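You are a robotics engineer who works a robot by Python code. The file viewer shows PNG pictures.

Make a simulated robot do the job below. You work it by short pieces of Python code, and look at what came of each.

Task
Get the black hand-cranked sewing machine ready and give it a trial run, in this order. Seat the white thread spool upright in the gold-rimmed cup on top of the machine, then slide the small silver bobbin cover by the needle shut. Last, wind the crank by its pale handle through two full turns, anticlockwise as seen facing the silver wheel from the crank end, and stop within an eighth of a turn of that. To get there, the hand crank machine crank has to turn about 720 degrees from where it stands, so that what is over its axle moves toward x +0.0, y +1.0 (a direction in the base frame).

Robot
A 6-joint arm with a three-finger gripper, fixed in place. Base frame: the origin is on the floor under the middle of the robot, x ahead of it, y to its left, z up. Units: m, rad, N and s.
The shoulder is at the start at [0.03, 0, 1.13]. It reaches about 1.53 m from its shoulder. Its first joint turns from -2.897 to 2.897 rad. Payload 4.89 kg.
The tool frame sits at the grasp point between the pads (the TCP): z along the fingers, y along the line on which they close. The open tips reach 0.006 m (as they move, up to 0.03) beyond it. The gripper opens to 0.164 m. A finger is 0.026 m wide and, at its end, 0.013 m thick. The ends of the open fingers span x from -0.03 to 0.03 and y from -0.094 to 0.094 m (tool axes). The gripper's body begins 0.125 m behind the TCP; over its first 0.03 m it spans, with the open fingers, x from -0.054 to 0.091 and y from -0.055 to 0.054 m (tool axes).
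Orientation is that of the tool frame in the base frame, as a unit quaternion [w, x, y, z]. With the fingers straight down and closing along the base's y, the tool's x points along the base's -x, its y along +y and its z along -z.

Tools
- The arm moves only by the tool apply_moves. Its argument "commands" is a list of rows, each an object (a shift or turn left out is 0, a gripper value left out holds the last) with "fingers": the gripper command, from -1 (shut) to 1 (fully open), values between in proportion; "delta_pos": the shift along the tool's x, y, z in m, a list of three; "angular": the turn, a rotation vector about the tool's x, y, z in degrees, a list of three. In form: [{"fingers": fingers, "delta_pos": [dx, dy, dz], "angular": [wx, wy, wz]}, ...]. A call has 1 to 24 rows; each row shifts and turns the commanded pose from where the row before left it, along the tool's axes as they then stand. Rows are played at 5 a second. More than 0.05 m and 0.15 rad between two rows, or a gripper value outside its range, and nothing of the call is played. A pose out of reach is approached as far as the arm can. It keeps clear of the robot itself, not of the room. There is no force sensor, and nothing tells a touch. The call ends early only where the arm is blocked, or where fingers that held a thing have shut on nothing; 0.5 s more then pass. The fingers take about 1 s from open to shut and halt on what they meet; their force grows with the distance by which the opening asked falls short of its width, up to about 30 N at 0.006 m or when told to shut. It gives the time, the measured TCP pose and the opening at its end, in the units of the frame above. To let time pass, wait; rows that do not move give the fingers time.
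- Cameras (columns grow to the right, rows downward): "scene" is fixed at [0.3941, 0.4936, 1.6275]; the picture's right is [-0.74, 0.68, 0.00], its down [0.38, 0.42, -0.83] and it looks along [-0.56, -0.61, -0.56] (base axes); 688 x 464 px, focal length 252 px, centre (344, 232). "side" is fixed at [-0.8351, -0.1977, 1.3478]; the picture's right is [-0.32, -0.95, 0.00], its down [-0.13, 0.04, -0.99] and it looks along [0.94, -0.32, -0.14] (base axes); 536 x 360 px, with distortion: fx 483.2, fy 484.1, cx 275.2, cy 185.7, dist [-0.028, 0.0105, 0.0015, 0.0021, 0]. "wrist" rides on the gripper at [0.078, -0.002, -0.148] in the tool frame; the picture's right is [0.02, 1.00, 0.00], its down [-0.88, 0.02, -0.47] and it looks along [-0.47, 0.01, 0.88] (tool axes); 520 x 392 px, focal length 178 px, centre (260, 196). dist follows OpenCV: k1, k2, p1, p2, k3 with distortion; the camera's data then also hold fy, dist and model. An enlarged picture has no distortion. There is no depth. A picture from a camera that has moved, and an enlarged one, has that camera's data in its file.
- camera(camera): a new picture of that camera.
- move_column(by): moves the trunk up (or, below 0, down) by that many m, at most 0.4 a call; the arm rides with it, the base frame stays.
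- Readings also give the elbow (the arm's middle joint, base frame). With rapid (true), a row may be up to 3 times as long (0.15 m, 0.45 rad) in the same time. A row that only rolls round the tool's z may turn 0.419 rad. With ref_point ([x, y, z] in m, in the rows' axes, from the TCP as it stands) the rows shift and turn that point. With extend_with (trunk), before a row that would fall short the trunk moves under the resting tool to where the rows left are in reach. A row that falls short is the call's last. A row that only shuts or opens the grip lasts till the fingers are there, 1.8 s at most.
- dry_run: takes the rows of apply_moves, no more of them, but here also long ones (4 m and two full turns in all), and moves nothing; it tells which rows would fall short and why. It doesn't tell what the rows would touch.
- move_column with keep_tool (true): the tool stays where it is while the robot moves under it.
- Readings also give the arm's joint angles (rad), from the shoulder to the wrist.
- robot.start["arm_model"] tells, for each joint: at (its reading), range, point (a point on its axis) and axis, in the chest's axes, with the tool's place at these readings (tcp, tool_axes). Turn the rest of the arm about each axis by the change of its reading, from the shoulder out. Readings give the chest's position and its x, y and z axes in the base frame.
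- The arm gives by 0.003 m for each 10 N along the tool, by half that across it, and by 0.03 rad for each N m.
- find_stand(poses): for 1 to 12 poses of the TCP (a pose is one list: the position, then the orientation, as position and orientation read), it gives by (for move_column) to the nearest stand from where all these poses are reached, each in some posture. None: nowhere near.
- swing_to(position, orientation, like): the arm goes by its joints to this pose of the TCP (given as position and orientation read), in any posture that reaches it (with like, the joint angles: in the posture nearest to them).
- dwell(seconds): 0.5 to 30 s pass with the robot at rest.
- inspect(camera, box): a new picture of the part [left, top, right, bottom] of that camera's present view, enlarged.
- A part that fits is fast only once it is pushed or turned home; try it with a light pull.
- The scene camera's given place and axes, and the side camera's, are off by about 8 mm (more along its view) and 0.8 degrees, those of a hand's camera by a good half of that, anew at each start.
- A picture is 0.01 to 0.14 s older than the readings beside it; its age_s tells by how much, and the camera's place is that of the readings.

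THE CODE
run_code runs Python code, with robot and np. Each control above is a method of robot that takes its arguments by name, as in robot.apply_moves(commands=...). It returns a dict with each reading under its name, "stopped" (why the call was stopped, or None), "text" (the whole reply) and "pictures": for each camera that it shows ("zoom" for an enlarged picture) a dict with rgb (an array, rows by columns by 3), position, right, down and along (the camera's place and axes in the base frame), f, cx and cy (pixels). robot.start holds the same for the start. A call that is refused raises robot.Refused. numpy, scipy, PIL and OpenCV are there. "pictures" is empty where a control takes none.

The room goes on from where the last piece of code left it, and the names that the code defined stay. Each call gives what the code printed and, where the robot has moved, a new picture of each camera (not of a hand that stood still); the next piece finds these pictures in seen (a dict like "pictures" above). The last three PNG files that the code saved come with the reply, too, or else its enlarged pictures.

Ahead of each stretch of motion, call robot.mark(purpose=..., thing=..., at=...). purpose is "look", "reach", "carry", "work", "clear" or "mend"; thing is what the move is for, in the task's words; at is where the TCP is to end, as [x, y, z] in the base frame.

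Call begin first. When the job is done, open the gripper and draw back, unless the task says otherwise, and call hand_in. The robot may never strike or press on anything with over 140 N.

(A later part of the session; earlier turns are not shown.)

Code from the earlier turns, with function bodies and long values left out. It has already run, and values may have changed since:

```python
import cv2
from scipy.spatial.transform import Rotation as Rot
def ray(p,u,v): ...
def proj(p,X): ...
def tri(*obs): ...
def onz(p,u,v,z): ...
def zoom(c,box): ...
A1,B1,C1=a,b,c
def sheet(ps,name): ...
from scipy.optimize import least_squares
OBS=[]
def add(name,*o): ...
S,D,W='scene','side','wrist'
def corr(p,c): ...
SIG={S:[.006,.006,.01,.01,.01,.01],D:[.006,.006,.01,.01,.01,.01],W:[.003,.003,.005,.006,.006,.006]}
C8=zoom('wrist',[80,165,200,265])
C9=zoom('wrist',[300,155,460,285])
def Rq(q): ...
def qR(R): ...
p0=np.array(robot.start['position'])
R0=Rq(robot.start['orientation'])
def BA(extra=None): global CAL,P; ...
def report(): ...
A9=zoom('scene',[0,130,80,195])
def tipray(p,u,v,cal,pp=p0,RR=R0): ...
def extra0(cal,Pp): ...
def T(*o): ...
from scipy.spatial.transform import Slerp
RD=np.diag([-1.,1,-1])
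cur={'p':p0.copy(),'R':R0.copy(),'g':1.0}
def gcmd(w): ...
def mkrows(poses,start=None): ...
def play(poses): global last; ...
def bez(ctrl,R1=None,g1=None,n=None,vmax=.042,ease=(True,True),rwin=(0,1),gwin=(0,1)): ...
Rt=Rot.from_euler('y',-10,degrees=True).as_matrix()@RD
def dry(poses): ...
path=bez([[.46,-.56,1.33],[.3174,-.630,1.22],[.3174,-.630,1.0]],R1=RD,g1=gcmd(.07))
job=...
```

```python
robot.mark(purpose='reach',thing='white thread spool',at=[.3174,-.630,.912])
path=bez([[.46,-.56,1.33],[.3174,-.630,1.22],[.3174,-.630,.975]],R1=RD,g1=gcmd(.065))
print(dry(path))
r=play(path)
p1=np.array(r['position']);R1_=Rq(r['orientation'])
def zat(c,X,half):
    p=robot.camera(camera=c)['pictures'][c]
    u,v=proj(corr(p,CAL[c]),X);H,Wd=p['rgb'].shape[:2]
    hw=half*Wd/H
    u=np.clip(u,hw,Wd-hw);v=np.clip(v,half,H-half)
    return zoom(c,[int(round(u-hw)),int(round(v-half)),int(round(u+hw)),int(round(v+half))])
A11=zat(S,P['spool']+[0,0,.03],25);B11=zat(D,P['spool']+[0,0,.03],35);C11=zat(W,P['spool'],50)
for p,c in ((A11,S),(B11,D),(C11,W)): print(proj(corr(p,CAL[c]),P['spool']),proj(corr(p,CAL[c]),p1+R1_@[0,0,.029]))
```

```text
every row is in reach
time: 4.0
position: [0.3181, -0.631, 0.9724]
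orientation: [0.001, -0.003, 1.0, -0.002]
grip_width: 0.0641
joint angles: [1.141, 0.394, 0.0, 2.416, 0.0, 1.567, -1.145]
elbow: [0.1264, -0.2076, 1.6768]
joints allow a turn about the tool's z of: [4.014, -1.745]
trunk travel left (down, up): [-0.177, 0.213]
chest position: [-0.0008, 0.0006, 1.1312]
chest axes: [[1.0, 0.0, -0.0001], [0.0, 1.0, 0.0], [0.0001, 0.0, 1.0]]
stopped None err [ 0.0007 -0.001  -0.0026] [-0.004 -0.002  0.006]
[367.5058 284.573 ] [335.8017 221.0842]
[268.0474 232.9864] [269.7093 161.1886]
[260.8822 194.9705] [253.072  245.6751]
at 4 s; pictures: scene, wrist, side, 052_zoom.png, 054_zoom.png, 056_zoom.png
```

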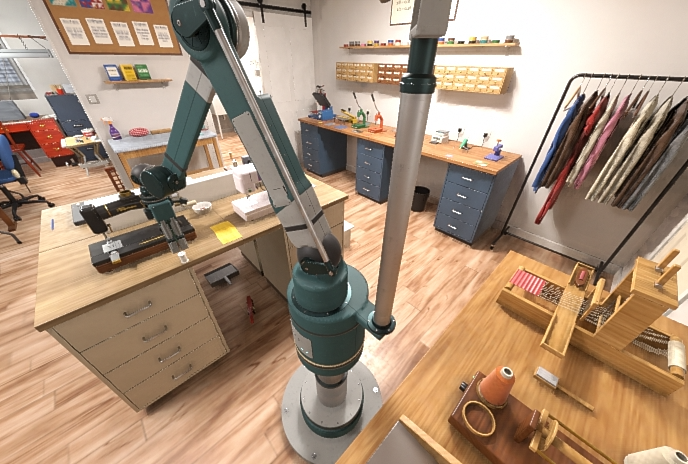

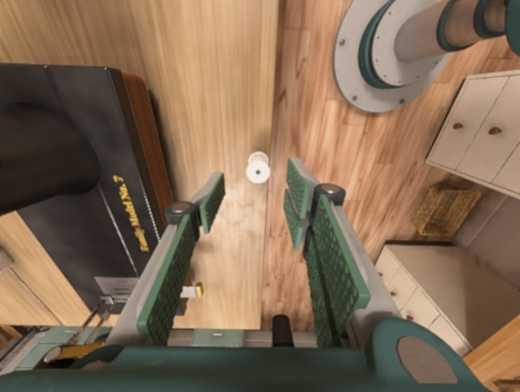

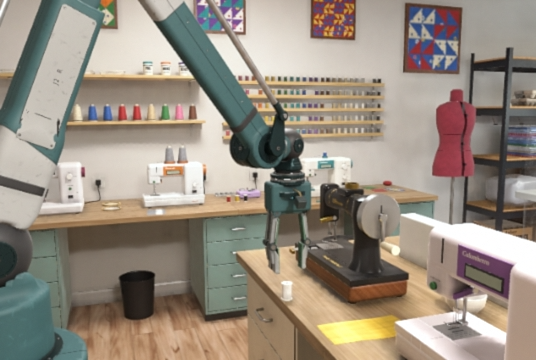

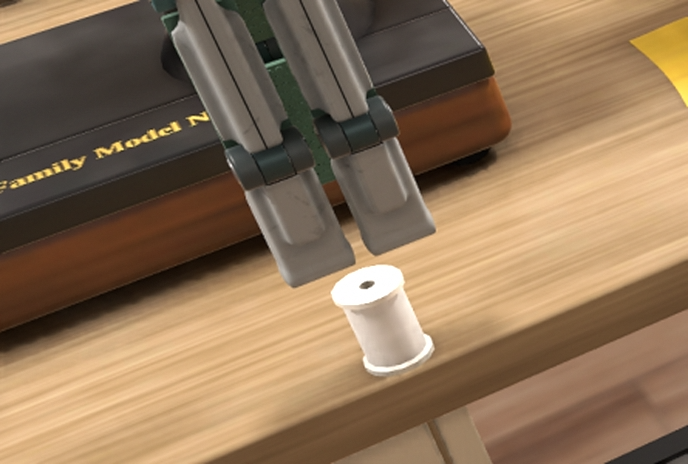

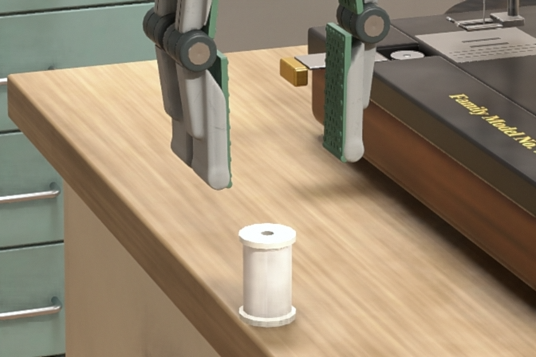

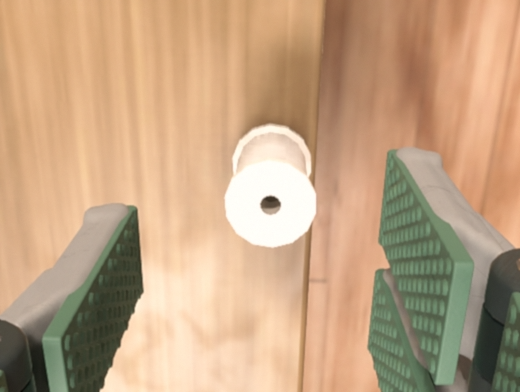

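```python
for p,pp,RR in ((C1,p0,R0),(C11,p1,R1_)):
    print(RR.T@(p['position']-pp),RR.T@p['right'],RR.T@p['down'],RR.T@p['along'],p['position'],p['along'],p['right'])
rr=robot.camera(camera='wrist');print(rr['text'])
C12=zat(W,P['cv3'],40);C13=zoom('wrist',[0,40,160,160]);C14=zoom('wrist',[170,145,340,275])
```

```text
[ 0.0784 -0.0023 -0.1468] [ 0.0202  0.9999 -0.0002] [-0.8802  0.0177 -0.4744] [-0.4743  0.0097  0.8803] [ 0.4146 -0.3129  1.5771] [ 0.4743  0.0088 -0.8803] [-0.0182  0.9999  0.0002]
[ 0.076  -0.0004 -0.1464] [ 0.0181  0.9998 -0.001 ] [-0.8808  0.0154 -0.4732] [-0.4731  0.0096  0.8809] [ 0.2418 -0.6313  1.1186] [ 0.4748  0.0089 -0.88  ] [-0.0241  0.9997 -0.003 ]
taken
at 4 s; pictures: 060_zoom.png, 061_zoom.png, 062_zoom.png
```

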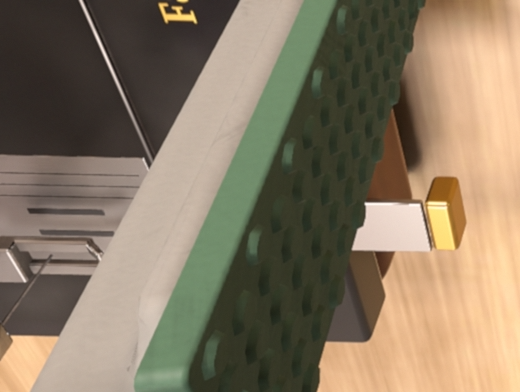

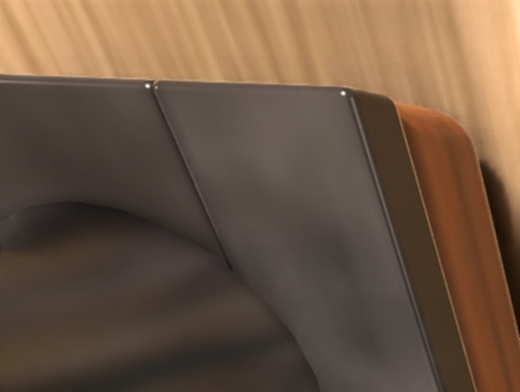

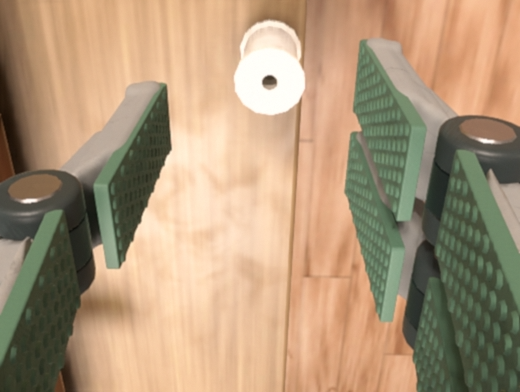

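```python
def Mof(p):
    M=np.array([p['right'],p['down'],p['along']]).T;U,_,Vt=np.linalg.svd(M);return U@Vt
MC=Rot.from_matrix([R0.T@Mof(C1),R1_.T@Mof(C11)]).mean().as_matrix();PC=np.array([.078,-.002,-.148])
STOPS=[]
def addstop(r,wp,cmdp,cmdR):
    Rc=Mof(wp)@MC.T;pc=wp['position']-Rc@PC
    Rr=Rq(r['orientation']);pr=np.array(r['position'])
    STOPS.append(dict(key=tuple(wp['position']),p=.4*pc+.4*pr+.2*np.array(cmdp),R=Rot.from_matrix([Rc,Rr]).mean().as_matrix(),w=r['grip_width']))
    print('stop',len(STOPS)-1,'cam',pc,'read',pr,'cmd',cmdp,Rot.from_matrix(STOPS[-1]['R']@cmdR.T).as_rotvec())
    return len(STOPS)-1
addstop(robot.start,C1,np.array([.4935,-.3111,1.431]),R0);addstop(r,C11,cur['p'],cur['R'])
def stopof(p):
    return int(np.argmin([np.linalg.norm(np.array(s['key'])-p['position']) for s in STOPS]))
add('spool',(W,C11,270,205),(S,A11,367,285),(D,B11,267,232))
add('bed2',(W,C13,351,88));add('cv1',(W,C12,422,202));add('cv2',(W,C12,430,249));add('bed1',(W,C12,368,342))
# finger corners: (cam,pic,stop,u,v,side,index)
FO=[(W,C8,0,362,60,-1,0),(W,C8,0,384,153,-1,1),(W,C9,0,163,38,1,2),(W,C9,0,141,113,1,3),(W,C9,0,133,137,1,4),(W,C9,0,118,207,1,5),
(W,C14,1,166,84,-1,0),(W,C14,1,171,148,-1,1),(W,C14,1,360,40,1,2),(W,C14,1,353,110,1,3),(W,C14,1,351,132,1,4),(W,C14,1,345,190,1,5),
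(D,B11,1,231,188,1,2),(D,B11,1,339,161,-1,0),(D,B11,1,322,146,-1,1)]
FM=[(S,A9,0,350,381),(S,A11,1,363,260)]
def BA2(extra=None):
    global CAL,P,ST,FP
    names=sorted({o[0] for o in OBS if sum(1 for k in OBS if k[0]==o[0])>1})
    X0=[P[nm] if nm in P else tri(*[(p,u,v) for n,c,p,u,v in OBS if n==nm])[0] for nm in names]
    ns=len(STOPS)
    def unpack(x):
        cal={c:x[6*i:6*i+6] for i,c in enumerate((S,D,W))};i=18
        st=[];ds=[]
        for s in STOPS:
            d=x[i:i+9];i+=9;ds.append(d)
            st.append((s['p']+d[:3],Rot.from_rotvec(d[3:6]).as_matrix()@s['R'],d[6:]))
        fp=x[i:i+3];i+=3
        return cal,st,ds,fp,{n:x[i+3*k:i+3*k+3] for k,n in enumerate(names)}
    def res(x):
        cal,st,ds,fp,Pp=unpack(x);r=[];cache={}
        def cp(c,p):
            if id(p) not in cache: cache[id(p)]=cpic(c,p,cal,st)
            return cache[id(p)]
        for n,c,p,u,v in OBS:
            if n in Pp: r+=list((proj(cp(c,p),Pp[n])-[u+.5,v+.5])/(1.0+p['f']*0.0003))
        for c,p,k,u,v,sy,j in FO:
            r+=list((proj(cp(c,p),st[k][0]+st[k][1]@fcorner(k,sy,j,st,fp))-[u+.5,v+.5])/1.8)
        for c,p,k,u,v in FM:
            q=fcorner(k,1,2,st,fp)*[0,1,1]+[0,.006,0]
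            r+=list((proj(cp(c,p),st[k][0]+st[k][1]@q)-[u+.5,v+.5])/(p['f']*.002))
        for c in cal: r+=list(cal[c]/SIG[c])
        for d in ds: r+=list(d/[.0007,.0007,.0007,.0015,.0015,.0015,.0015,.001,.0005])
        r+=list(fp/[.002,.003,.001])
        zs=np.array([Pp[n][2] for n in ('bed1','bed2','bed3')]); r+=list((zs-zs.mean())/0.0005)
        if extra: r+=list(extra(cal,Pp))
        return np.array(r)
    s=least_squares(res,np.r_[np.zeros(18+9*ns+3),np.ravel(X0)],loss='soft_l1',x_scale=0.003,max_nfev=25)
    CAL,ST,ds,FP,P=unpack(s.x)
    print(CAL,FP)
    for d in ds: print(d)
def tipz(w): return .03-.08+np.sqrt(.08**2-(w/2-.026)**2)
def fcorner(k,sy,j,st,fp):
    a=.013+fp[0];b=.017+fp[1];w=STOPS[k]['w'];e=st[k][2]
    return np.array([[a,-a,b+a,b-a,a-b,-a-b][j],sy*(w/2+fp[2]+e[2])+e[1],tipz(w)+e[0]])
def cpic(c,p,cal=None,st=None):
    cal=cal or CAL;st=st or ST
    if c==W:
        k=stopof(p)
        pp,RR=st[k][:2] if k<len(st) else (STOPS[k]['p'],STOPS[k]['R'])
        p=dict(p);p['position']=pp+RR@PC;p['right'],p['down'],p['along']=(RR@MC).T
    return corr(p,cal[c])
def report(only=None):
    for n in P:
        if only is None or n in only: print(n,P[n],[np.round(proj(cpic(c,p),P[n])-[u+.5,v+.5],1).tolist() for m,c,p,u,v in OBS if m==n])
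    print([np.round(proj(cpic(c,p),ST[k][0]+ST[k][1]@fcorner(k,sy,j,ST,FP))-[u+.5,v+.5],1).tolist() for c,p,k,u,v,sy,j in FO])
import time;t=time.time();BA2();report();print(time.time()-t)
print('spool in tool',ST[1][1].T@(P['spool']-ST[1][0]),ST[1][0])
```

```text
stop 0 cam [ 0.4927 -0.311   1.4292] read [ 0.493  -0.3108  1.4303] cmd [ 0.4935 -0.3111  1.431 ] [-0.0002 -0.0003  0.0005]
stop 1 cam [ 0.32   -0.6294  0.9707] read [ 0.3181 -0.631   0.9724] cmd [ 0.3174 -0.63    0.975 ] [-0.0038 -0.0017  0.0055]
{'scene': array([-0.0033, -0.0032,  0.0046, -0.006 ,  0.0152, -0.0033]), 'side': array([ 0.0027, -0.0005,  0.009 , -0.0094,  0.005 ,  0.0013]), 'wrist': array([ 0.0051, -0.0036,  0.0016, -0.0006,  0.0016, -0.0073])} [-0.0003  0.      0.0005]
[ 0.0002  0.0002  0.     -0.0001 -0.      0.001  -0.0007 -0.     -0.0001]
[-0.0002 -0.0001 -0.     -0.0001 -0.0001 -0.0007  0.0003 -0.0001  0.0002]
bed1 [ 0.6038 -0.7618  0.9282] [[0.4, -0.3], [-1.0, -0.9], [1.4, 0.7], [-1.0, -0.6]]
bed2 [ 0.2171 -0.7606  0.928 ] [[0.5, 0.3], [-0.4, -0.5], [-1.6, -0.6], [0.1, 0.2]]
bed3 [ 0.2182 -0.9314  0.9281] [[-0.4, 2.2], [-1.7, 0.5], [-3.0, -0.4]]
bobbin [ 0.5306 -0.7984  0.9259] [[-0.6, -0.9], [-0.1, 1.0], [0.2, -0.3]]
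cup [ 0.3962 -0.8543  1.147 ] [[-0.0, -0.2], [-0.1, 0.2]]
cv1 [ 0.5172 -0.7281  0.9281] [[0.7, 0.2], [-0.1, 1.8], [-0.4, 0.2], [0.1, 0.5]]
cv2 [ 0.5438 -0.7291  0.9279] [[-0.4, 1.0], [-0.7, -0.1], [-0.5, -0.8], [-0.0, 0.0]]
cv3 [ 0.5171 -0.7792  0.9286] [[0.0, -0.5], [-0.4, 0.7], [-0.1, 0.2]]
cv4 [ 0.5438 -0.7799  0.9287] [[-0.1, -0.1], [0.8, -0.5], [0.4, -0.1]]
desk [ 0.7981 -0.6124  0.8566] [[0.5, 0.2], [0.1, -0.3], [-0.1, 0.8]]
green [-0.0998 -0.7656  1.0257] [[0.1, 0.4], [0.1, -0.2]]
hend [ 0.1553 -0.8507  1.0147] [[-0.1, -0.3], [-0.1, 0.3]]
np1 [ 0.4953 -0.8158  0.9299] [[0.6, 0.6], [1.0, -1.7], [0.3, 0.2]]
np2 [ 0.4956 -0.8854  0.9294] [[-0.2, -0.7], [1.2, -0.4], [0.8, -0.1]]
np3 [ 0.5608 -0.8172  0.9289] [[-0.7, 0.2], [-0.2, 0.2], [-0.1, -0.7]]
pur1 [-0.1595 -0.7693  1.1203] [[0.1, 0.3], [0.1, -0.2]]
slot_b [-0.1197 -0.7691  1.0747] [[-0.1, -0.4], [-0.1, 0.3]]
slot_t [-0.1182 -0.7696  1.1214] [[0.2, 0.6], [0.1, -0.4]]
spool [ 0.3186 -0.6279  0.9044] [[0.3, -0.5], [0.2, -0.9], [0.1, 1.1], [0.1, -0.9], [-0.4, -0.6], [-0.2, 0.4]]
[[-0.2, 0.5], [0.1, -0.3], [-1.0, -0.8], [0.3, 0.5], [1.8, 0.5], [-0.4, -6.3], [0.4, -0.6], [0.2, 0.2], [0.4, 0.1], [0.1, 0.1], [-0.2, 0.3], [-0.4, 1.5], [0.3, -1.3], [1.0, 1.0], [-0.4, 1.4]]
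2.755596876144409
spool in tool [0.     0.0026 0.0678] [ 0.3185 -0.6303  0.9722]
at 4 s; pictures: none, as the robot has not moved
```

```python
tgt=cur['p']+np.array([.3186,-.6279,.911])-ST[1][0]
path=bez([[tgt[0],tgt[1],tgt[2]+.03],tgt],n=4)
path.append((path[-1][0],RD,-1))
r=play(path)
A15=zat(S,P['spool']+[0,0,.0],20);B15=zat(D,P['spool']+[0,0,.0],30);C15=zoom('wrist',[200,150,310,250])
addstop(r,C15,cur['p'],cur['R'])
```

```text
time: 6.0
position: [0.3159, -0.6278, 0.9142]
orientation: [0.0, -0.003, 1.0, -0.003]
grip_width: 0.0291
joint angles: [1.141, 0.476, 0.0, 2.525, -0.002, 1.566, -1.145]
elbow: [0.1422, -0.2476, 1.6561]
joints allow a turn about the tool's z of: [4.014, -1.745]
trunk travel left (down, up): [-0.177, 0.213]
chest position: [-0.0009, 0.0006, 1.1311]
chest axes: [[1.0, 0.0, 0.0], [0.0, 1.0, 0.0], [0.0, 0.0, 1.0]]
stopped None err [-0.0016 -0.0002  0.0004] [-0.006  0.     0.006]
stop 2 cam [ 0.318  -0.6257  0.9132] read [ 0.3159 -0.6278  0.9142] cmd [ 0.3175 -0.6276  0.9138] [-0.006   0.0002  0.0056]
at 6 s; pictures: scene, wrist, side, 065_zoom.png, 067_zoom.png, 068_zoom.png
```

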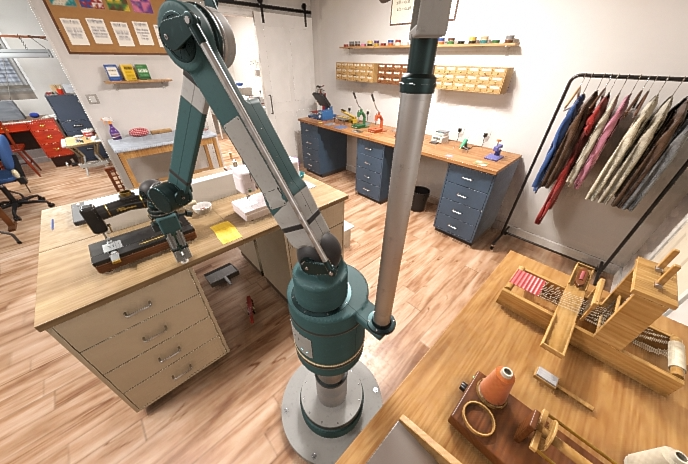

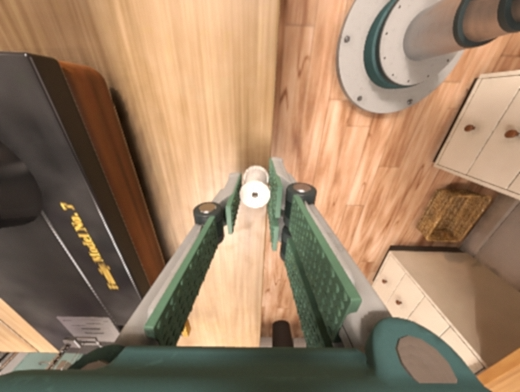

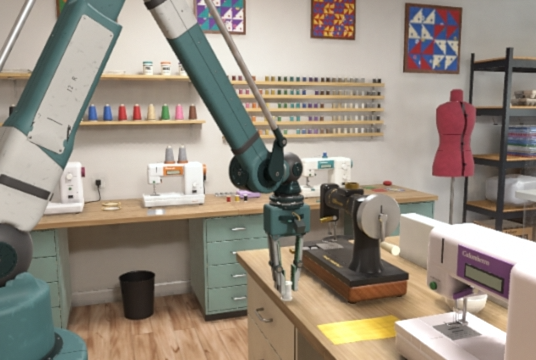

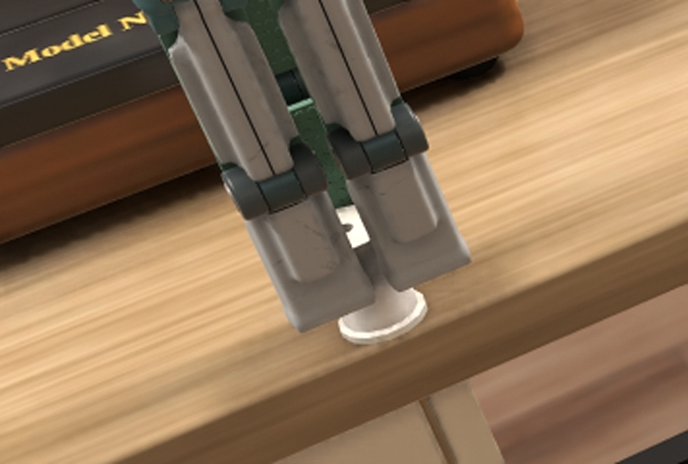

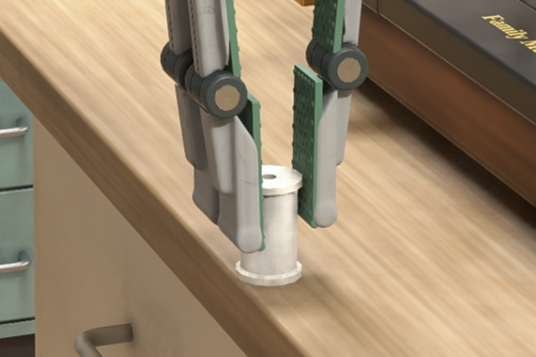

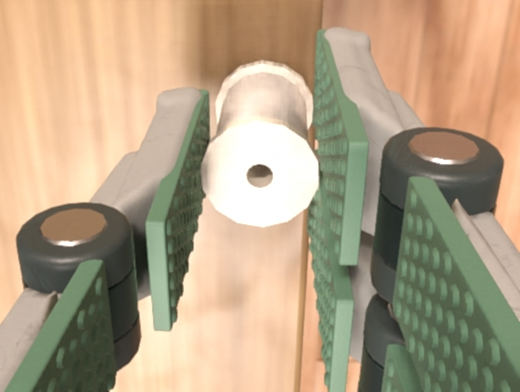

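```python
robot.mark(purpose='carry',thing='white thread spool',at=[.396,-.854,1.188])
path=bez([[.3175,-.628,1.15],[.365,-.76,1.30],[.396,-.8543,1.226]])
for q in path: print(q[0])
t=dry(path);print(t)
assert t.startswith('every')
r=play(path)
A16=zat(S,P['cup']+[0,0,.02],20);B16=zat(D,P['cup']+[0,0,.025],30);C16=zoom('wrist',[205,135,305,215])
addstop(r,C16,cur['p'],cur['R'])
print(proj(cpic(W,C16),P['cup']))
```

```text
[ 0.3175 -0.6278  0.9273]
[ 0.318  -0.6291  0.9562]
[ 0.3194 -0.6331  0.9946]
[ 0.3217 -0.6397  1.0325]
[ 0.3251 -0.6491  1.0698]
[ 0.3295 -0.6615  1.1061]
[ 0.335  -0.6772  1.1409]
[ 0.3419 -0.6965  1.1735]
[ 0.3501 -0.72    1.2029]
[ 0.36   -0.7484  1.2271]
[ 0.3715 -0.7817  1.2423]
[ 0.3839 -0.8179  1.2434]
[ 0.3925 -0.8436  1.2334]
[ 0.396  -0.8543  1.226 ]
every row is in reach
time: 9.2
position: [0.3961, -0.8548, 1.2276]
orientation: [-0.002, -0.003, 1.0, 0.0]
grip_width: 0.0291
joint angles: [1.166, 0.524, 0.0, 1.791, -0.002, 1.573, -1.169]
elbow: [0.1477, -0.273, 1.6434]
joints allow a turn about the tool's z of: [4.189, -1.745]
trunk travel left (down, up): [-0.177, 0.213]
chest position: [-0.001, 0.0007, 1.1312]
chest axes: [[1.0, 0.0, 0.0001], [0.0, 1.0, -0.0001], [-0.0001, 0.0001, 1.0]]
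stopped None err [ 0.0001 -0.0005  0.0016] [0.    0.004 0.006]
stop 3 cam [ 0.3978 -0.8566  1.227 ] read [ 0.3961 -0.8548  1.2276] cmd [ 0.396  -0.8543  1.226 ] [-0.0002  0.0025  0.0062]
[270.6389 164.6297]
at 9 s; pictures: scene, wrist, side, 073_zoom.png, 075_zoom.png, 076_zoom.png
```

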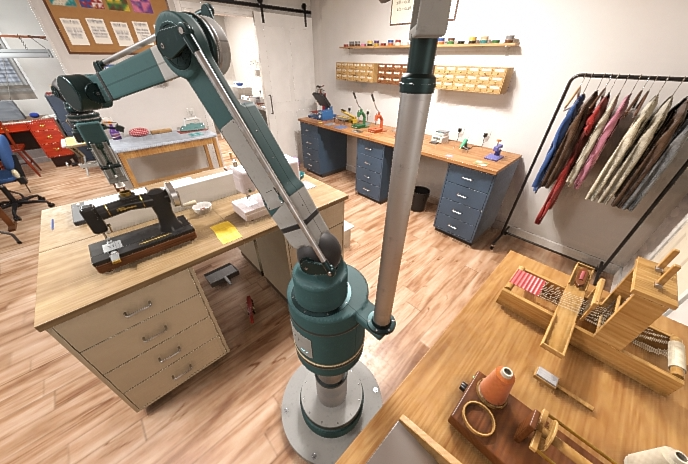

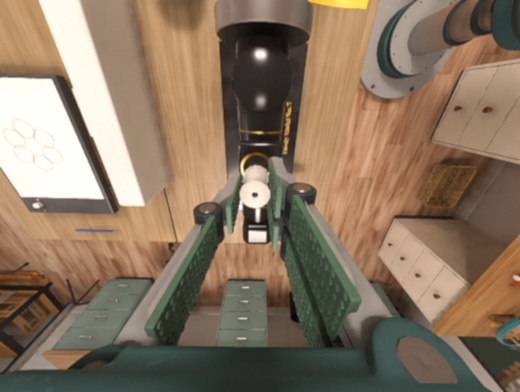

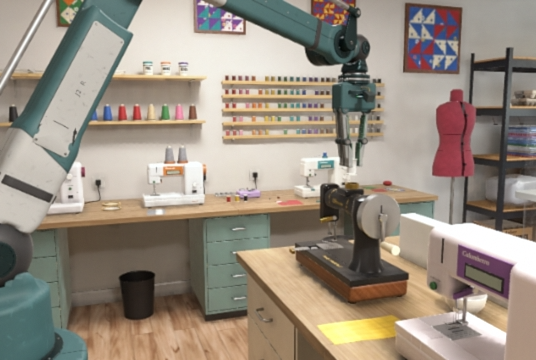

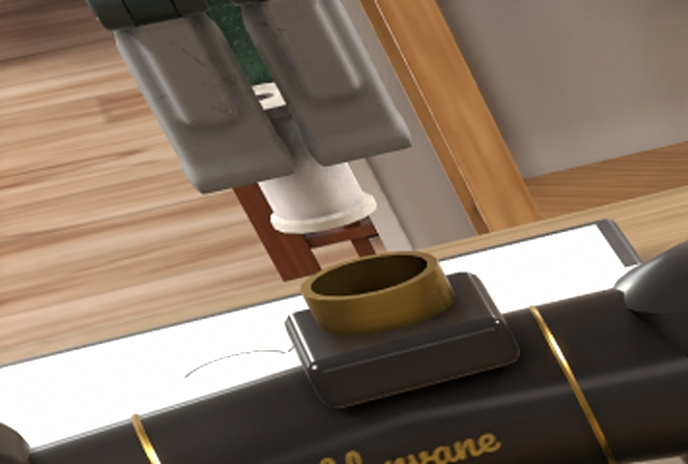

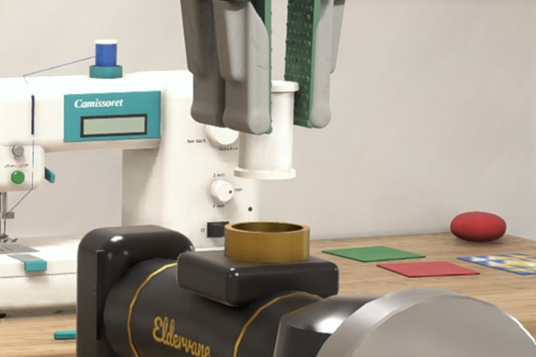

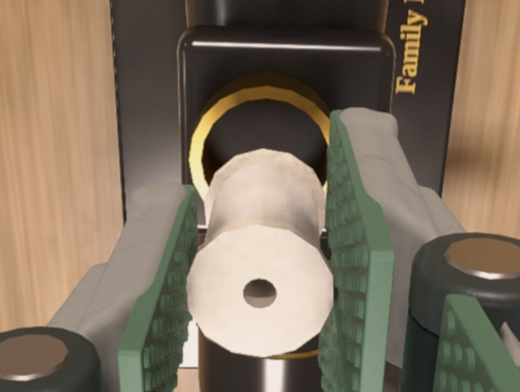

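```python
add('cup',(S,A16,370,276),(D,B16,267,227),(W,C16,266,161))
add('sb',(S,A16,324,214),(D,B16,265,175))
FO+=[(W,C16,3,194,186,-1,0),(W,C16,3,331,111,1,2),(D,B16,3,271,133,1,2),(D,B16,3,308,127,-1,0),(W,C15,2,208,91,-1,0),(W,C15,2,316,31,1,2),(D,B15,2,264,250,1,2),(D,B15,2,312,227,-1,0)]
FM+=[(S,A16,3,306,168),(S,A15,2,385,296)]
BA2();report()
print('offset',P['cup']-P['sb'],'sb in tool',ST[3][1].T@(P['sb']-ST[3][0]))
def circ(c,r,ax='z',n=60):
    t=np.linspace(0,2*np.pi,n)
    return np.array(c)+r*(np.c_[np.cos(t),np.sin(t),0*t] if ax=='z' else np.c_[0*t,np.cos(t),np.sin(t)])
def over(c,p,curves):
    im=np.ascontiguousarray(p['rgb']).copy();q=cpic(c,p)
    for cv in curves:
        pts=np.array([proj(q,X)-.5 for X in cv])
        cv2.polylines(im,[np.round(pts*16).astype(np.int32)],False,(255,0,0),1,cv2.LINE_AA,4)
    return {'rgb':im}
cs=[circ(P['cup'],.0205),circ(P['cup'],.0175),circ(P['sb'],.015)]
C17=zoom('wrist',[180,0,345,125])
sheet([over(S,A16,cs),over(D,B16,cs),over(W,C16,cs)],'o1.png');sheet([C17],'o2.png')
```

```text
{'scene': array([-0.0046, -0.004 ,  0.0045, -0.0067,  0.0161, -0.0029]), 'side': array([ 0.0018, -0.0018,  0.007 , -0.0096,  0.006 ,  0.004 ]), 'wrist': array([ 0.0055, -0.0033,  0.0015, -0.0007,  0.0007, -0.0067])} [-0.0004 -0.     -0.    ]
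[ 0.0001  0.0002 -0.     -0.     -0.      0.0009 -0.0013  0.0002  0.0001]
[-0.0003 -0.      0.     -0.0002 -0.0001 -0.001  -0.0002  0.0001  0.0006]
[-0.0001 -0.0002 -0.0001 -0.0001 -0.      0.      0.0003 -0.0002 -0.0003]
[ 0.0002  0.0001  0.      0.     -0.0001 -0.      0.0008 -0.0002 -0.0003]
bed1 [ 0.6035 -0.7618  0.9286] [[0.3, -0.1], [-1.0, -0.6], [1.3, 0.7], [-1.1, -0.7]]
bed2 [ 0.217  -0.7603  0.9283] [[0.5, 0.4], [-0.6, -0.7], [-1.4, -0.4], [0.1, 0.2]]
bed3 [ 0.2178 -0.9312  0.9284] [[-0.3, 1.8], [-2.0, 0.0], [-3.0, -0.4]]
bobbin [ 0.5303 -0.7984  0.9263] [[-0.7, -0.9], [-0.2, 1.0], [0.2, -0.3]]
cup [ 0.3956 -0.8551  1.1476] [[-0.4, -1.4], [0.4, -0.3], [0.4, 0.6], [-0.1, 0.8], [0.1, 0.1]]
cv1 [ 0.517  -0.728   0.9286] [[0.7, 0.3], [-0.2, 2.0], [-0.4, 0.2], [0.0, 0.6]]
cv2 [ 0.5434 -0.729   0.9285] [[-0.4, 1.0], [-0.7, 0.1], [-0.6, -0.9], [-0.0, 0.1]]
cv3 [ 0.5167 -0.7792  0.9291] [[-0.0, -0.5], [-0.5, 0.8], [-0.1, 0.2]]
cv4 [ 0.5435 -0.7799  0.9292] [[-0.1, -0.1], [0.7, -0.4], [0.4, -0.1]]
desk [ 0.7976 -0.6123  0.8577] [[0.4, 0.0], [0.2, -0.1], [0.1, 0.9]]
green [-0.0999 -0.7657  1.0255] [[0.1, 0.4], [0.1, -0.2]]
hend [ 0.1551 -0.851   1.0147] [[-0.1, -0.4], [-0.1, 0.3]]
np1 [ 0.4949 -0.8158  0.9302] [[0.6, 0.6], [1.0, -1.6], [0.2, 0.2]]
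np2 [ 0.4953 -0.8855  0.9296] [[-0.2, -0.7], [1.3, -0.4], [0.8, -0.1]]
np3 [ 0.5605 -0.8172  0.9293] [[-0.7, 0.2], [-0.3, 0.2], [-0.1, -0.7]]
pur1 [-0.1598 -0.7697  1.1202] [[0.0, 0.2], [0.0, -0.1]]
sb [ 0.3991 -0.8552  1.1732] [[0.1, 0.5], [-0.3, -0.7]]
slot_b [-0.1199 -0.7693  1.0746] [[-0.2, -0.5], [-0.1, 0.3]]
slot_t [-0.1185 -0.77    1.1213] [[0.1, 0.5], [0.1, -0.3]]
spool [ 0.3186 -0.6276  0.9049] [[0.3, -0.5], [0.7, -0.9], [0.1, 1.3], [0.3, -0.9], [-0.3, -0.6], [-0.0, 0.4]]
[[-0.1, 0.9], [0.3, -0.0], [-1.3, -0.9], [0.1, 0.4], [1.6, 0.3], [-0.5, -6.4], [0.5, -0.6], [0.3, 0.1], [0.2, -0.0], [0.0, -0.1], [-0.3, 0.1], [-0.4, 1.3], [0.7, -1.3], [0.8, 0.9], [-0.5, 1.3], [-0.4, 0.1], [0.6, 0.3], [0.5, -0.1], [-0.3, -0.1], [-1.2, -0.2], [0.9, -0.3], [0.2, -0.5], [-1.2, 0.5]]
offset [-0.0035  0.0001 -0.0256] sb in tool [-0.0022  0.0001  0.0539]
at 9 s; pictures: o1.png, o2.png
```

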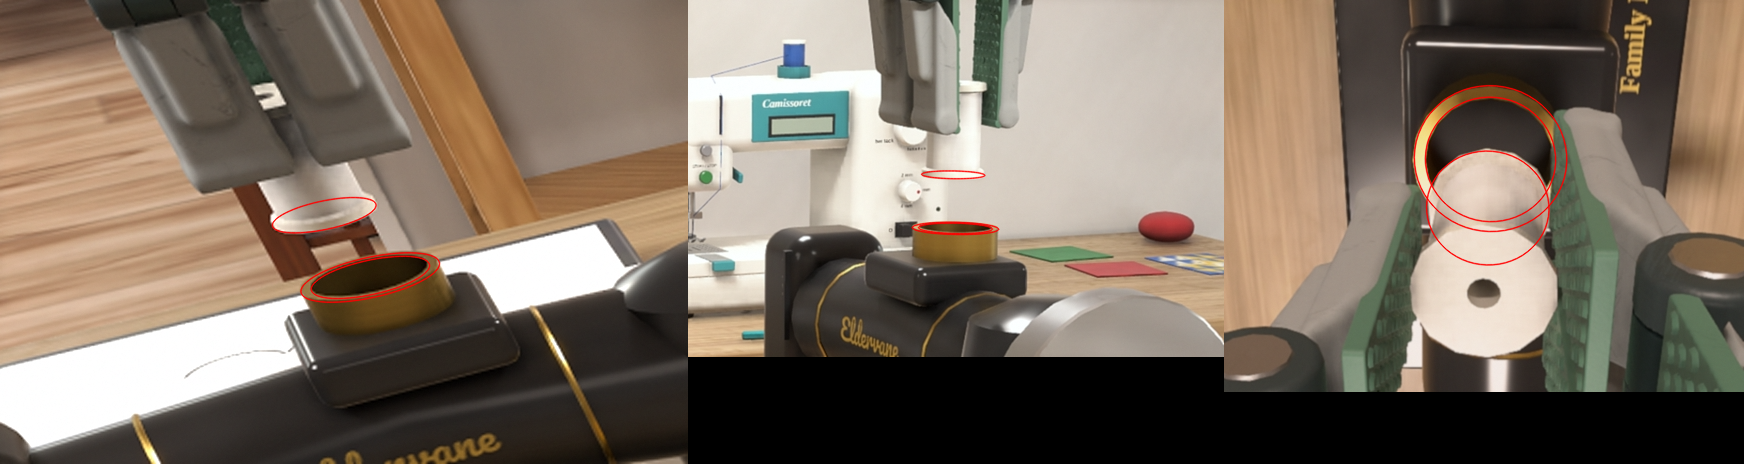

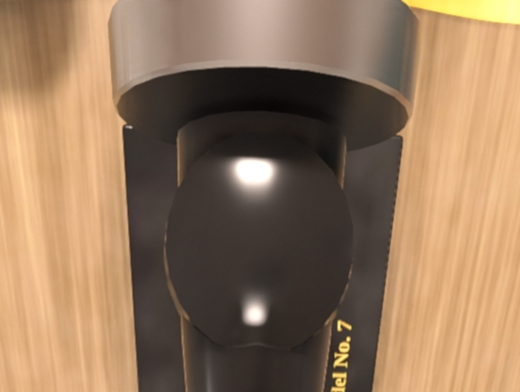

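```python
add('bed2',(W,C17,401,136));add('bed3',(W,C17,123,125))
tgt=cur['p']+np.array([-.0032,0,-.023])
r=play(bez([[tgt[0],tgt[1],tgt[2]+.012],tgt],n=3))
A18=zat(S,P['cup']+[0,0,.01],20);B18=zat(D,P['cup']+[0,0,.015],25);C18=zoom('wrist',[205,135,305,215])
addstop(r,C18,cur['p'],cur['R'])
print(proj(cpic(W,C18),P['cup']),proj(cpic(S,A18),P['cup']),proj(cpic(D,B18),P['cup']))
```

```text
time: 10.0
position: [0.3957, -0.856, 1.2036]
orientation: [-0.002, -0.003, 1.0, -0.001]
grip_width: 0.0291
joint angles: [1.168, 0.532, 0.0, 1.829, -0.002, 1.571, -1.171]
elbow: [0.1465, -0.276, 1.6416]
joints allow a turn about the tool's z of: [4.189, -1.745]
trunk travel left (down, up): [-0.177, 0.213]
chest position: [-0.0009, 0.0005, 1.1311]
chest axes: [[1.0, 0.0, 0.0], [0.0, 1.0, 0.0001], [0.0, -0.0001, 1.0]]
stopped None err [ 0.0029 -0.0017  0.0006] [-0.002  0.004  0.006]
stop 4 cam [ 0.3969 -0.8564  1.2029] read [ 0.3957 -0.856   1.2036] cmd [ 0.3928 -0.8543  1.203 ] [-0.0019  0.0027  0.0063]
[266.9734 199.6682] [359.2606 253.939 ] [267.5986 216.7927]
at 10 s; pictures: scene, wrist, side, 081_zoom.png, 083_zoom.png, 084_zoom.png
```

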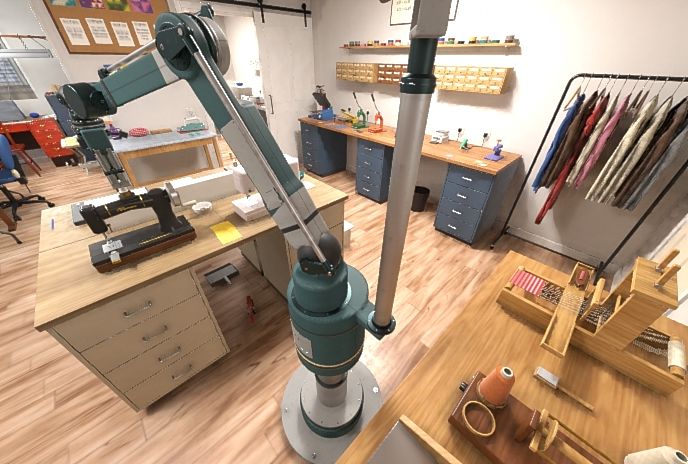

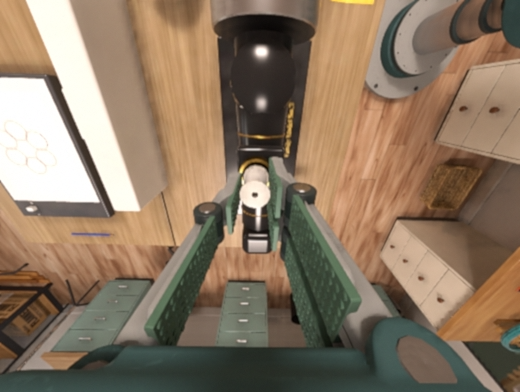

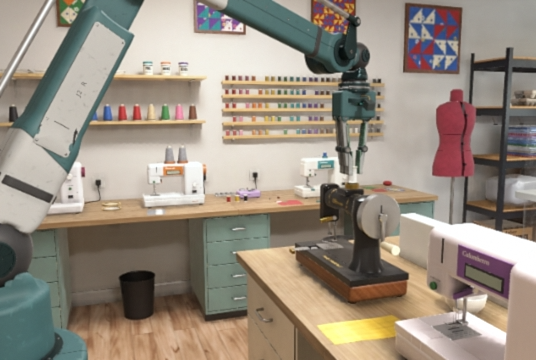

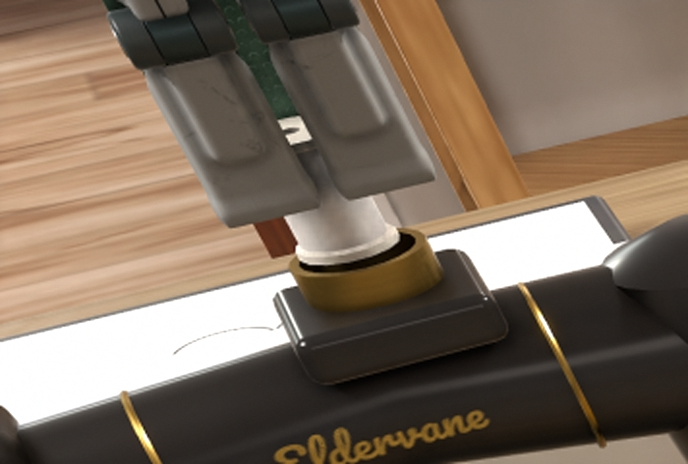

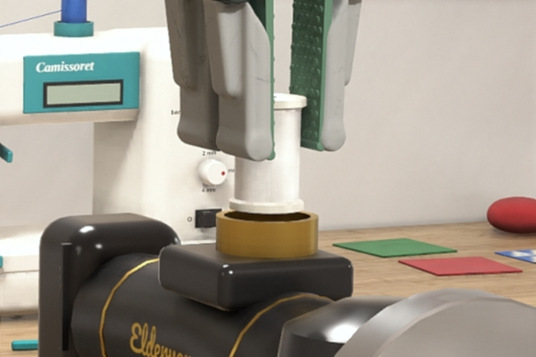

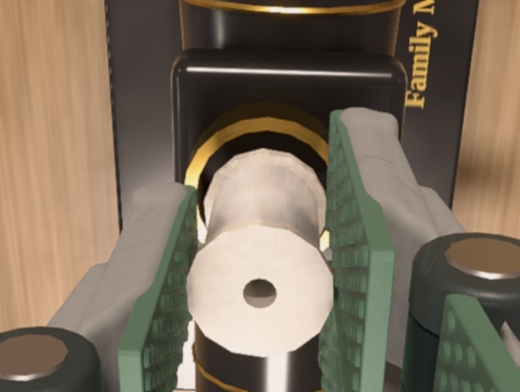

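```python
def T(*o): return tri(*[(cpic(c,p),u+.5,v+.5) for c,p,u,v in o])
sb,e=T((S,A18,349,246),(D,B18,266,209));print(sb,e,P['cup']-sb)
cs=[circ(P['cup'],.0205),circ(P['cup'],.0175),circ(sb,.015)]
sheet([over(S,A18,cs),over(D,B18,cs),over(W,C18,cs)],'o1.png')
```

```text
[ 0.3972 -0.8555  1.1506] [0.0003, 0.0003] [-0.0015  0.0004 -0.003 ]
at 10 s; pictures: o1.png
```

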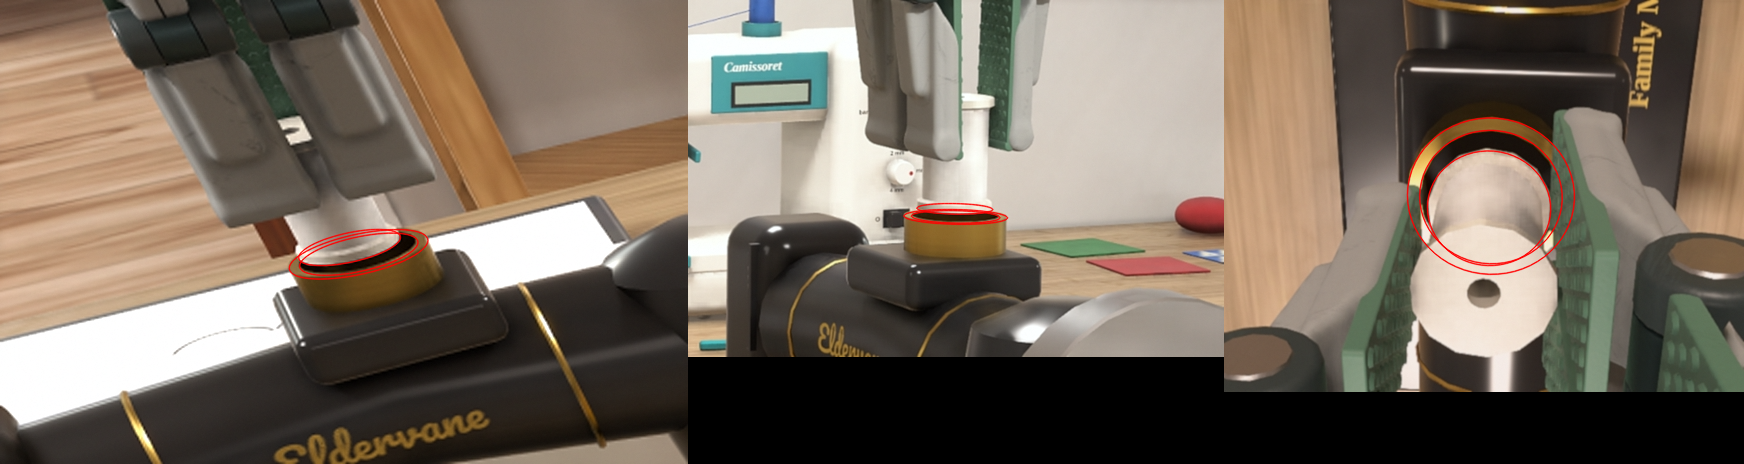

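```python
c0=cur['p'].copy()
r=play([(c0+[-.0013,.0004,-.002],RD,-1),(c0+[-.0013,.0004,-.008],RD,-1),(c0+[-.0013,.0004,-.014],RD,-1),(c0+[-.0013,.0004,-.0178],RD,-1)])
A19=zat(S,P['cup']+[0,0,.01],20);B19=zat(D,P['cup']+[0,0,.015],25);C19=zoom('wrist',[205,135,305,215])
addstop(r,C19,cur['p'],cur['R'])
for dz in (.031,.029): print(proj(cpic(D,B19),P['cup']+[0,0,dz]),proj(cpic(S,A19),P['cup']+[0,0,dz]))
```

```text
time: 11.0
position: [0.3929, -0.8545, 1.1886]
orientation: [-0.001, -0.003, 1.0, -0.001]
grip_width: 0.0291
joint angles: [1.169, 0.536, 0.0, 1.859, 0.0, 1.569, -1.173]
elbow: [0.1463, -0.28, 1.6426]
joints allow a turn about the tool's z of: [4.189, -1.745]
trunk travel left (down, up): [-0.177, 0.213]
chest position: [-0.0009, 0.0008, 1.1312]
chest axes: [[1.0, 0.0, 0.0], [0.0, 1.0, -0.0002], [0.0, 0.0002, 1.0]]
stopped None err [ 0.0014 -0.0006  0.0034] [-0.002  0.002  0.006]
stop 5 cam [ 0.3931 -0.8538  1.1876] read [ 0.3929 -0.8545  1.1886] cmd [ 0.3915 -0.8539  1.1852] [-0.0023  0.0011  0.0074]
[269.1979 140.1018] [317.4554 175.1265]
[269.0944 145.0651] [320.1949 180.2912]
at 11 s; pictures: scene, wrist, side, 088_zoom.png, 090_zoom.png, 091_zoom.png
```

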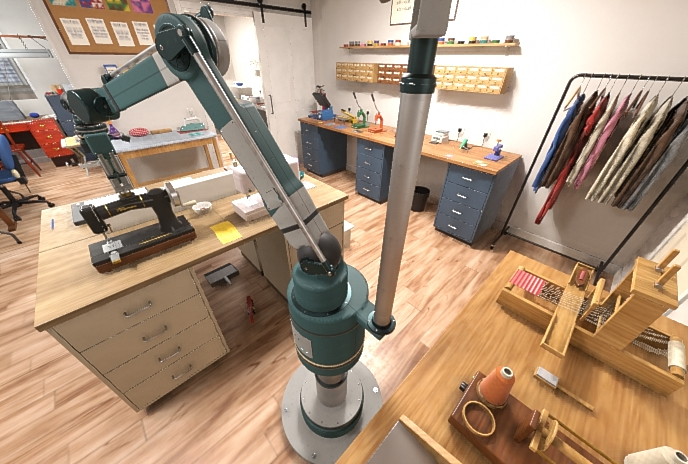

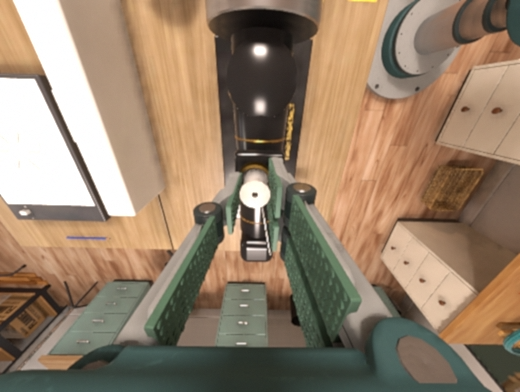

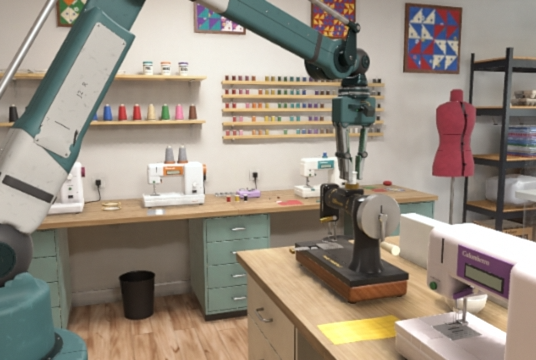

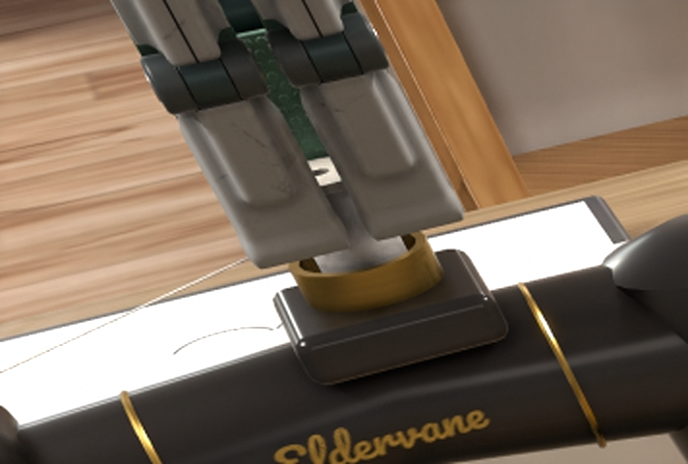

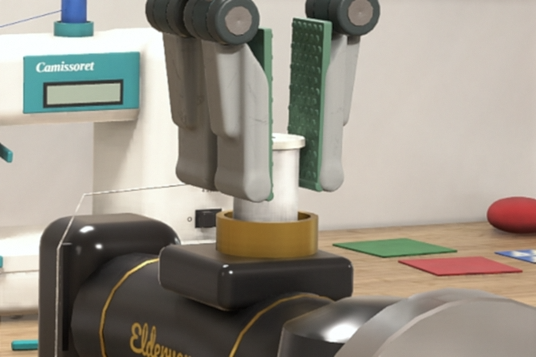

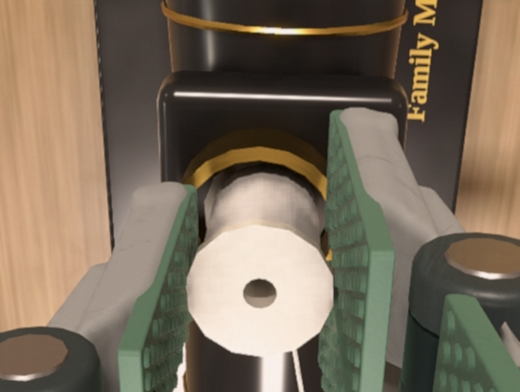

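```python
def OZ(c,p,u,v,z): return onz(cpic(c,p),u+.5,v+.5,z)
def OX(c,p,u,v,x):
    o,d=ray(cpic(c,p),u+.5,v+.5);return o+d*(x-o[0])/d[0]
print('tab near top outer',T((S,A1,346,321),(D,B1,84,202),(W,C1,382,183)))
print('tab far top outer',T((S,A1,273,347),(D,B1,62,186),(W,C1,395,239)))
print('tab near bottom outer',T((S,A1,356,338),(D,B1,84,221),(W,C1,393,182)))
print('bed front bottom of black',T((S,A1,104,392),(W,C1,368,345)))
A20=zoom('scene',[75,195,135,245]);B20=zoom('side',[300,175,380,245]);C20=zoom('wrist',[220,220,295,275])
```

```text
tab near top outer (array([ 0.5169, -0.7199,  0.9276]), [0.0004, 0.0002, 0.0004])
tab far top outer (array([ 0.5433, -0.7197,  0.9283]), [0.0004, 0.0005, 0.0005])
tab near bottom outer (array([ 0.5175, -0.7201,  0.9181]), [0.0002, 0.0003, 0.0004])
bed front bottom of black (array([ 0.604 , -0.7619,  0.9114]), [0.0005, 0.0005])
at 11 s; pictures: 093_zoom.png, 094_zoom.png, 095_zoom.png
```

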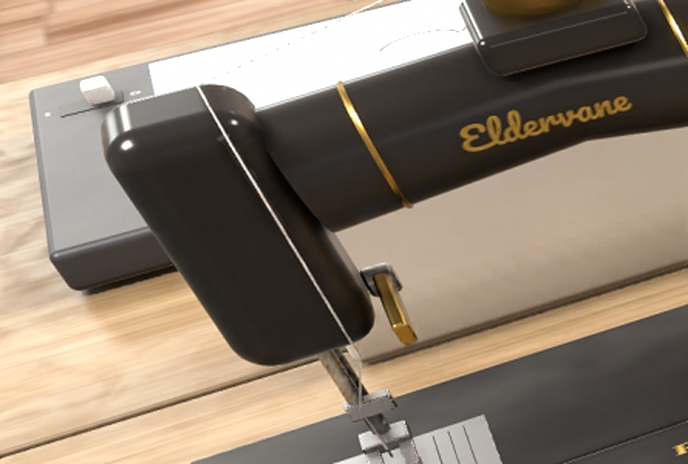

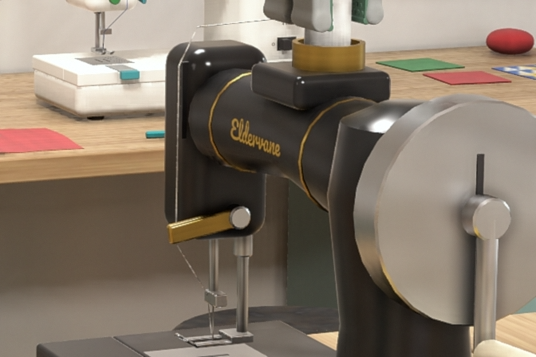

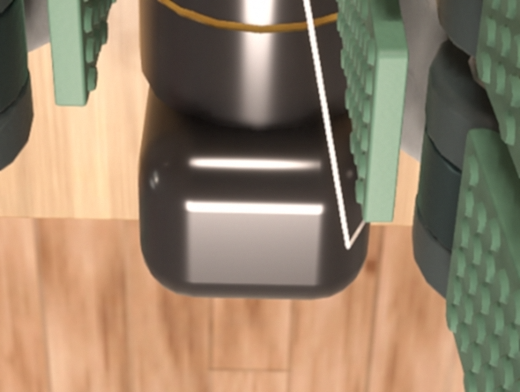

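```python
print('head front',OX(W,C20,369,200,.53))
c0=cur['p'].copy();g=gcmd(.058)
robot.mark(purpose='clear',thing='white thread spool',at=(c0+[0,0,.05]).tolist())
r=play([(c0,RD,g),(c0+[0,0,.012],RD,g),(c0+[0,0,.03],RD,g),(c0+[0.001,0.002,.05],RD,g)])
path=bez([[.41,-.83,1.28],[.53,-.675,1.25],[.53,-.68,1.05],[.530,-.694,.941]],g1=-1,gwin=(.25,.75))
for q in path: print(q[0],round(q[2],2))
t=dry(path);print(t);assert t.startswith('every')
robot.mark(purpose='reach',thing='silver bobbin cover',at=[.530,-.694,.941])
r=play(path)
A21=zat(S,P['cv1'],25);B21=zat(D,P['cv1'],25);C21=zoom('wrist',[110,120,310,270])
addstop(r,C21,cur['p'],cur['R'])
```

```text
head front [ 0.53   -0.8224  1.1108]
time: 12.7
position: [0.3933, -0.853, 1.2361]
orientation: [0.001, -0.003, 1.0, -0.002]
grip_width: 0.0578
joint angles: [1.168, 0.511, 0.0, 1.782, 0.0, 1.567, -1.173]
elbow: [0.1438, -0.2669, 1.6475]
joints allow a turn about the tool's z of: [4.189, -1.745]
trunk travel left (down, up): [-0.177, 0.213]
chest position: [-0.0008, 0.0004, 1.1311]
chest axes: [[1.0, 0.0, -0.0001], [0.0, 1.0, 0.0002], [0.0001, -0.0002, 1.0]]
stopped None err [ 0.0008 -0.0011  0.0009] [-0.004 -0.002  0.006]
[ 0.3988 -0.8439  1.2443] -0.29
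[ 0.4164 -0.8214  1.2511] -0.29
[ 0.4405 -0.7908  1.2453] -0.29
[ 0.4626 -0.7628  1.2288] -0.33
[ 0.4819 -0.7388  1.2042] -0.46
[ 0.4977 -0.7196  1.1736] -0.58
[ 0.5099 -0.7054  1.1388] -0.71
[ 0.5187 -0.6959  1.1016] -0.84
[ 0.5246 -0.6905  1.0629] -0.96
[ 0.5281 -0.6886  1.0237] -1.0
[ 0.5297 -0.6898  0.9842] -1.0
[ 0.53   -0.6924  0.9547] -1.0
[ 0.53  -0.694  0.941] -1.0
every row is in reach
time: 15.8
position: [0.5299, -0.6917, 0.9407]
orientation: [-0.001, -0.001, 1.0, -0.001]
grip_width: 0.0001
joint angles: [0.944, 0.634, 0.0, 2.313, -0.003, 1.571, -0.948]
elbow: [0.2355, -0.2802, 1.6066]
joints allow a turn about the tool's z of: [3.84, -1.92]
trunk travel left (down, up): [-0.177, 0.213]
chest position: [-0.001, 0.0007, 1.1312]
chest axes: [[1.0, 0.0, 0.0001], [0.0, 1.0, -0.0001], [-0.0001, 0.0001, 1.0]]
stopped None err [-0.0001  0.0023 -0.0003] [-0.002  0.002  0.002]
stop 6 cam [ 0.5308 -0.6928  0.942 ] read [ 0.5299 -0.6917  0.9407] cmd [ 0.53  -0.694  0.941] [-0.0032  0.002   0.004 ]
at 16 s; pictures: scene, wrist, side, 100_zoom.png, 102_zoom.png, 103_zoom.png
```

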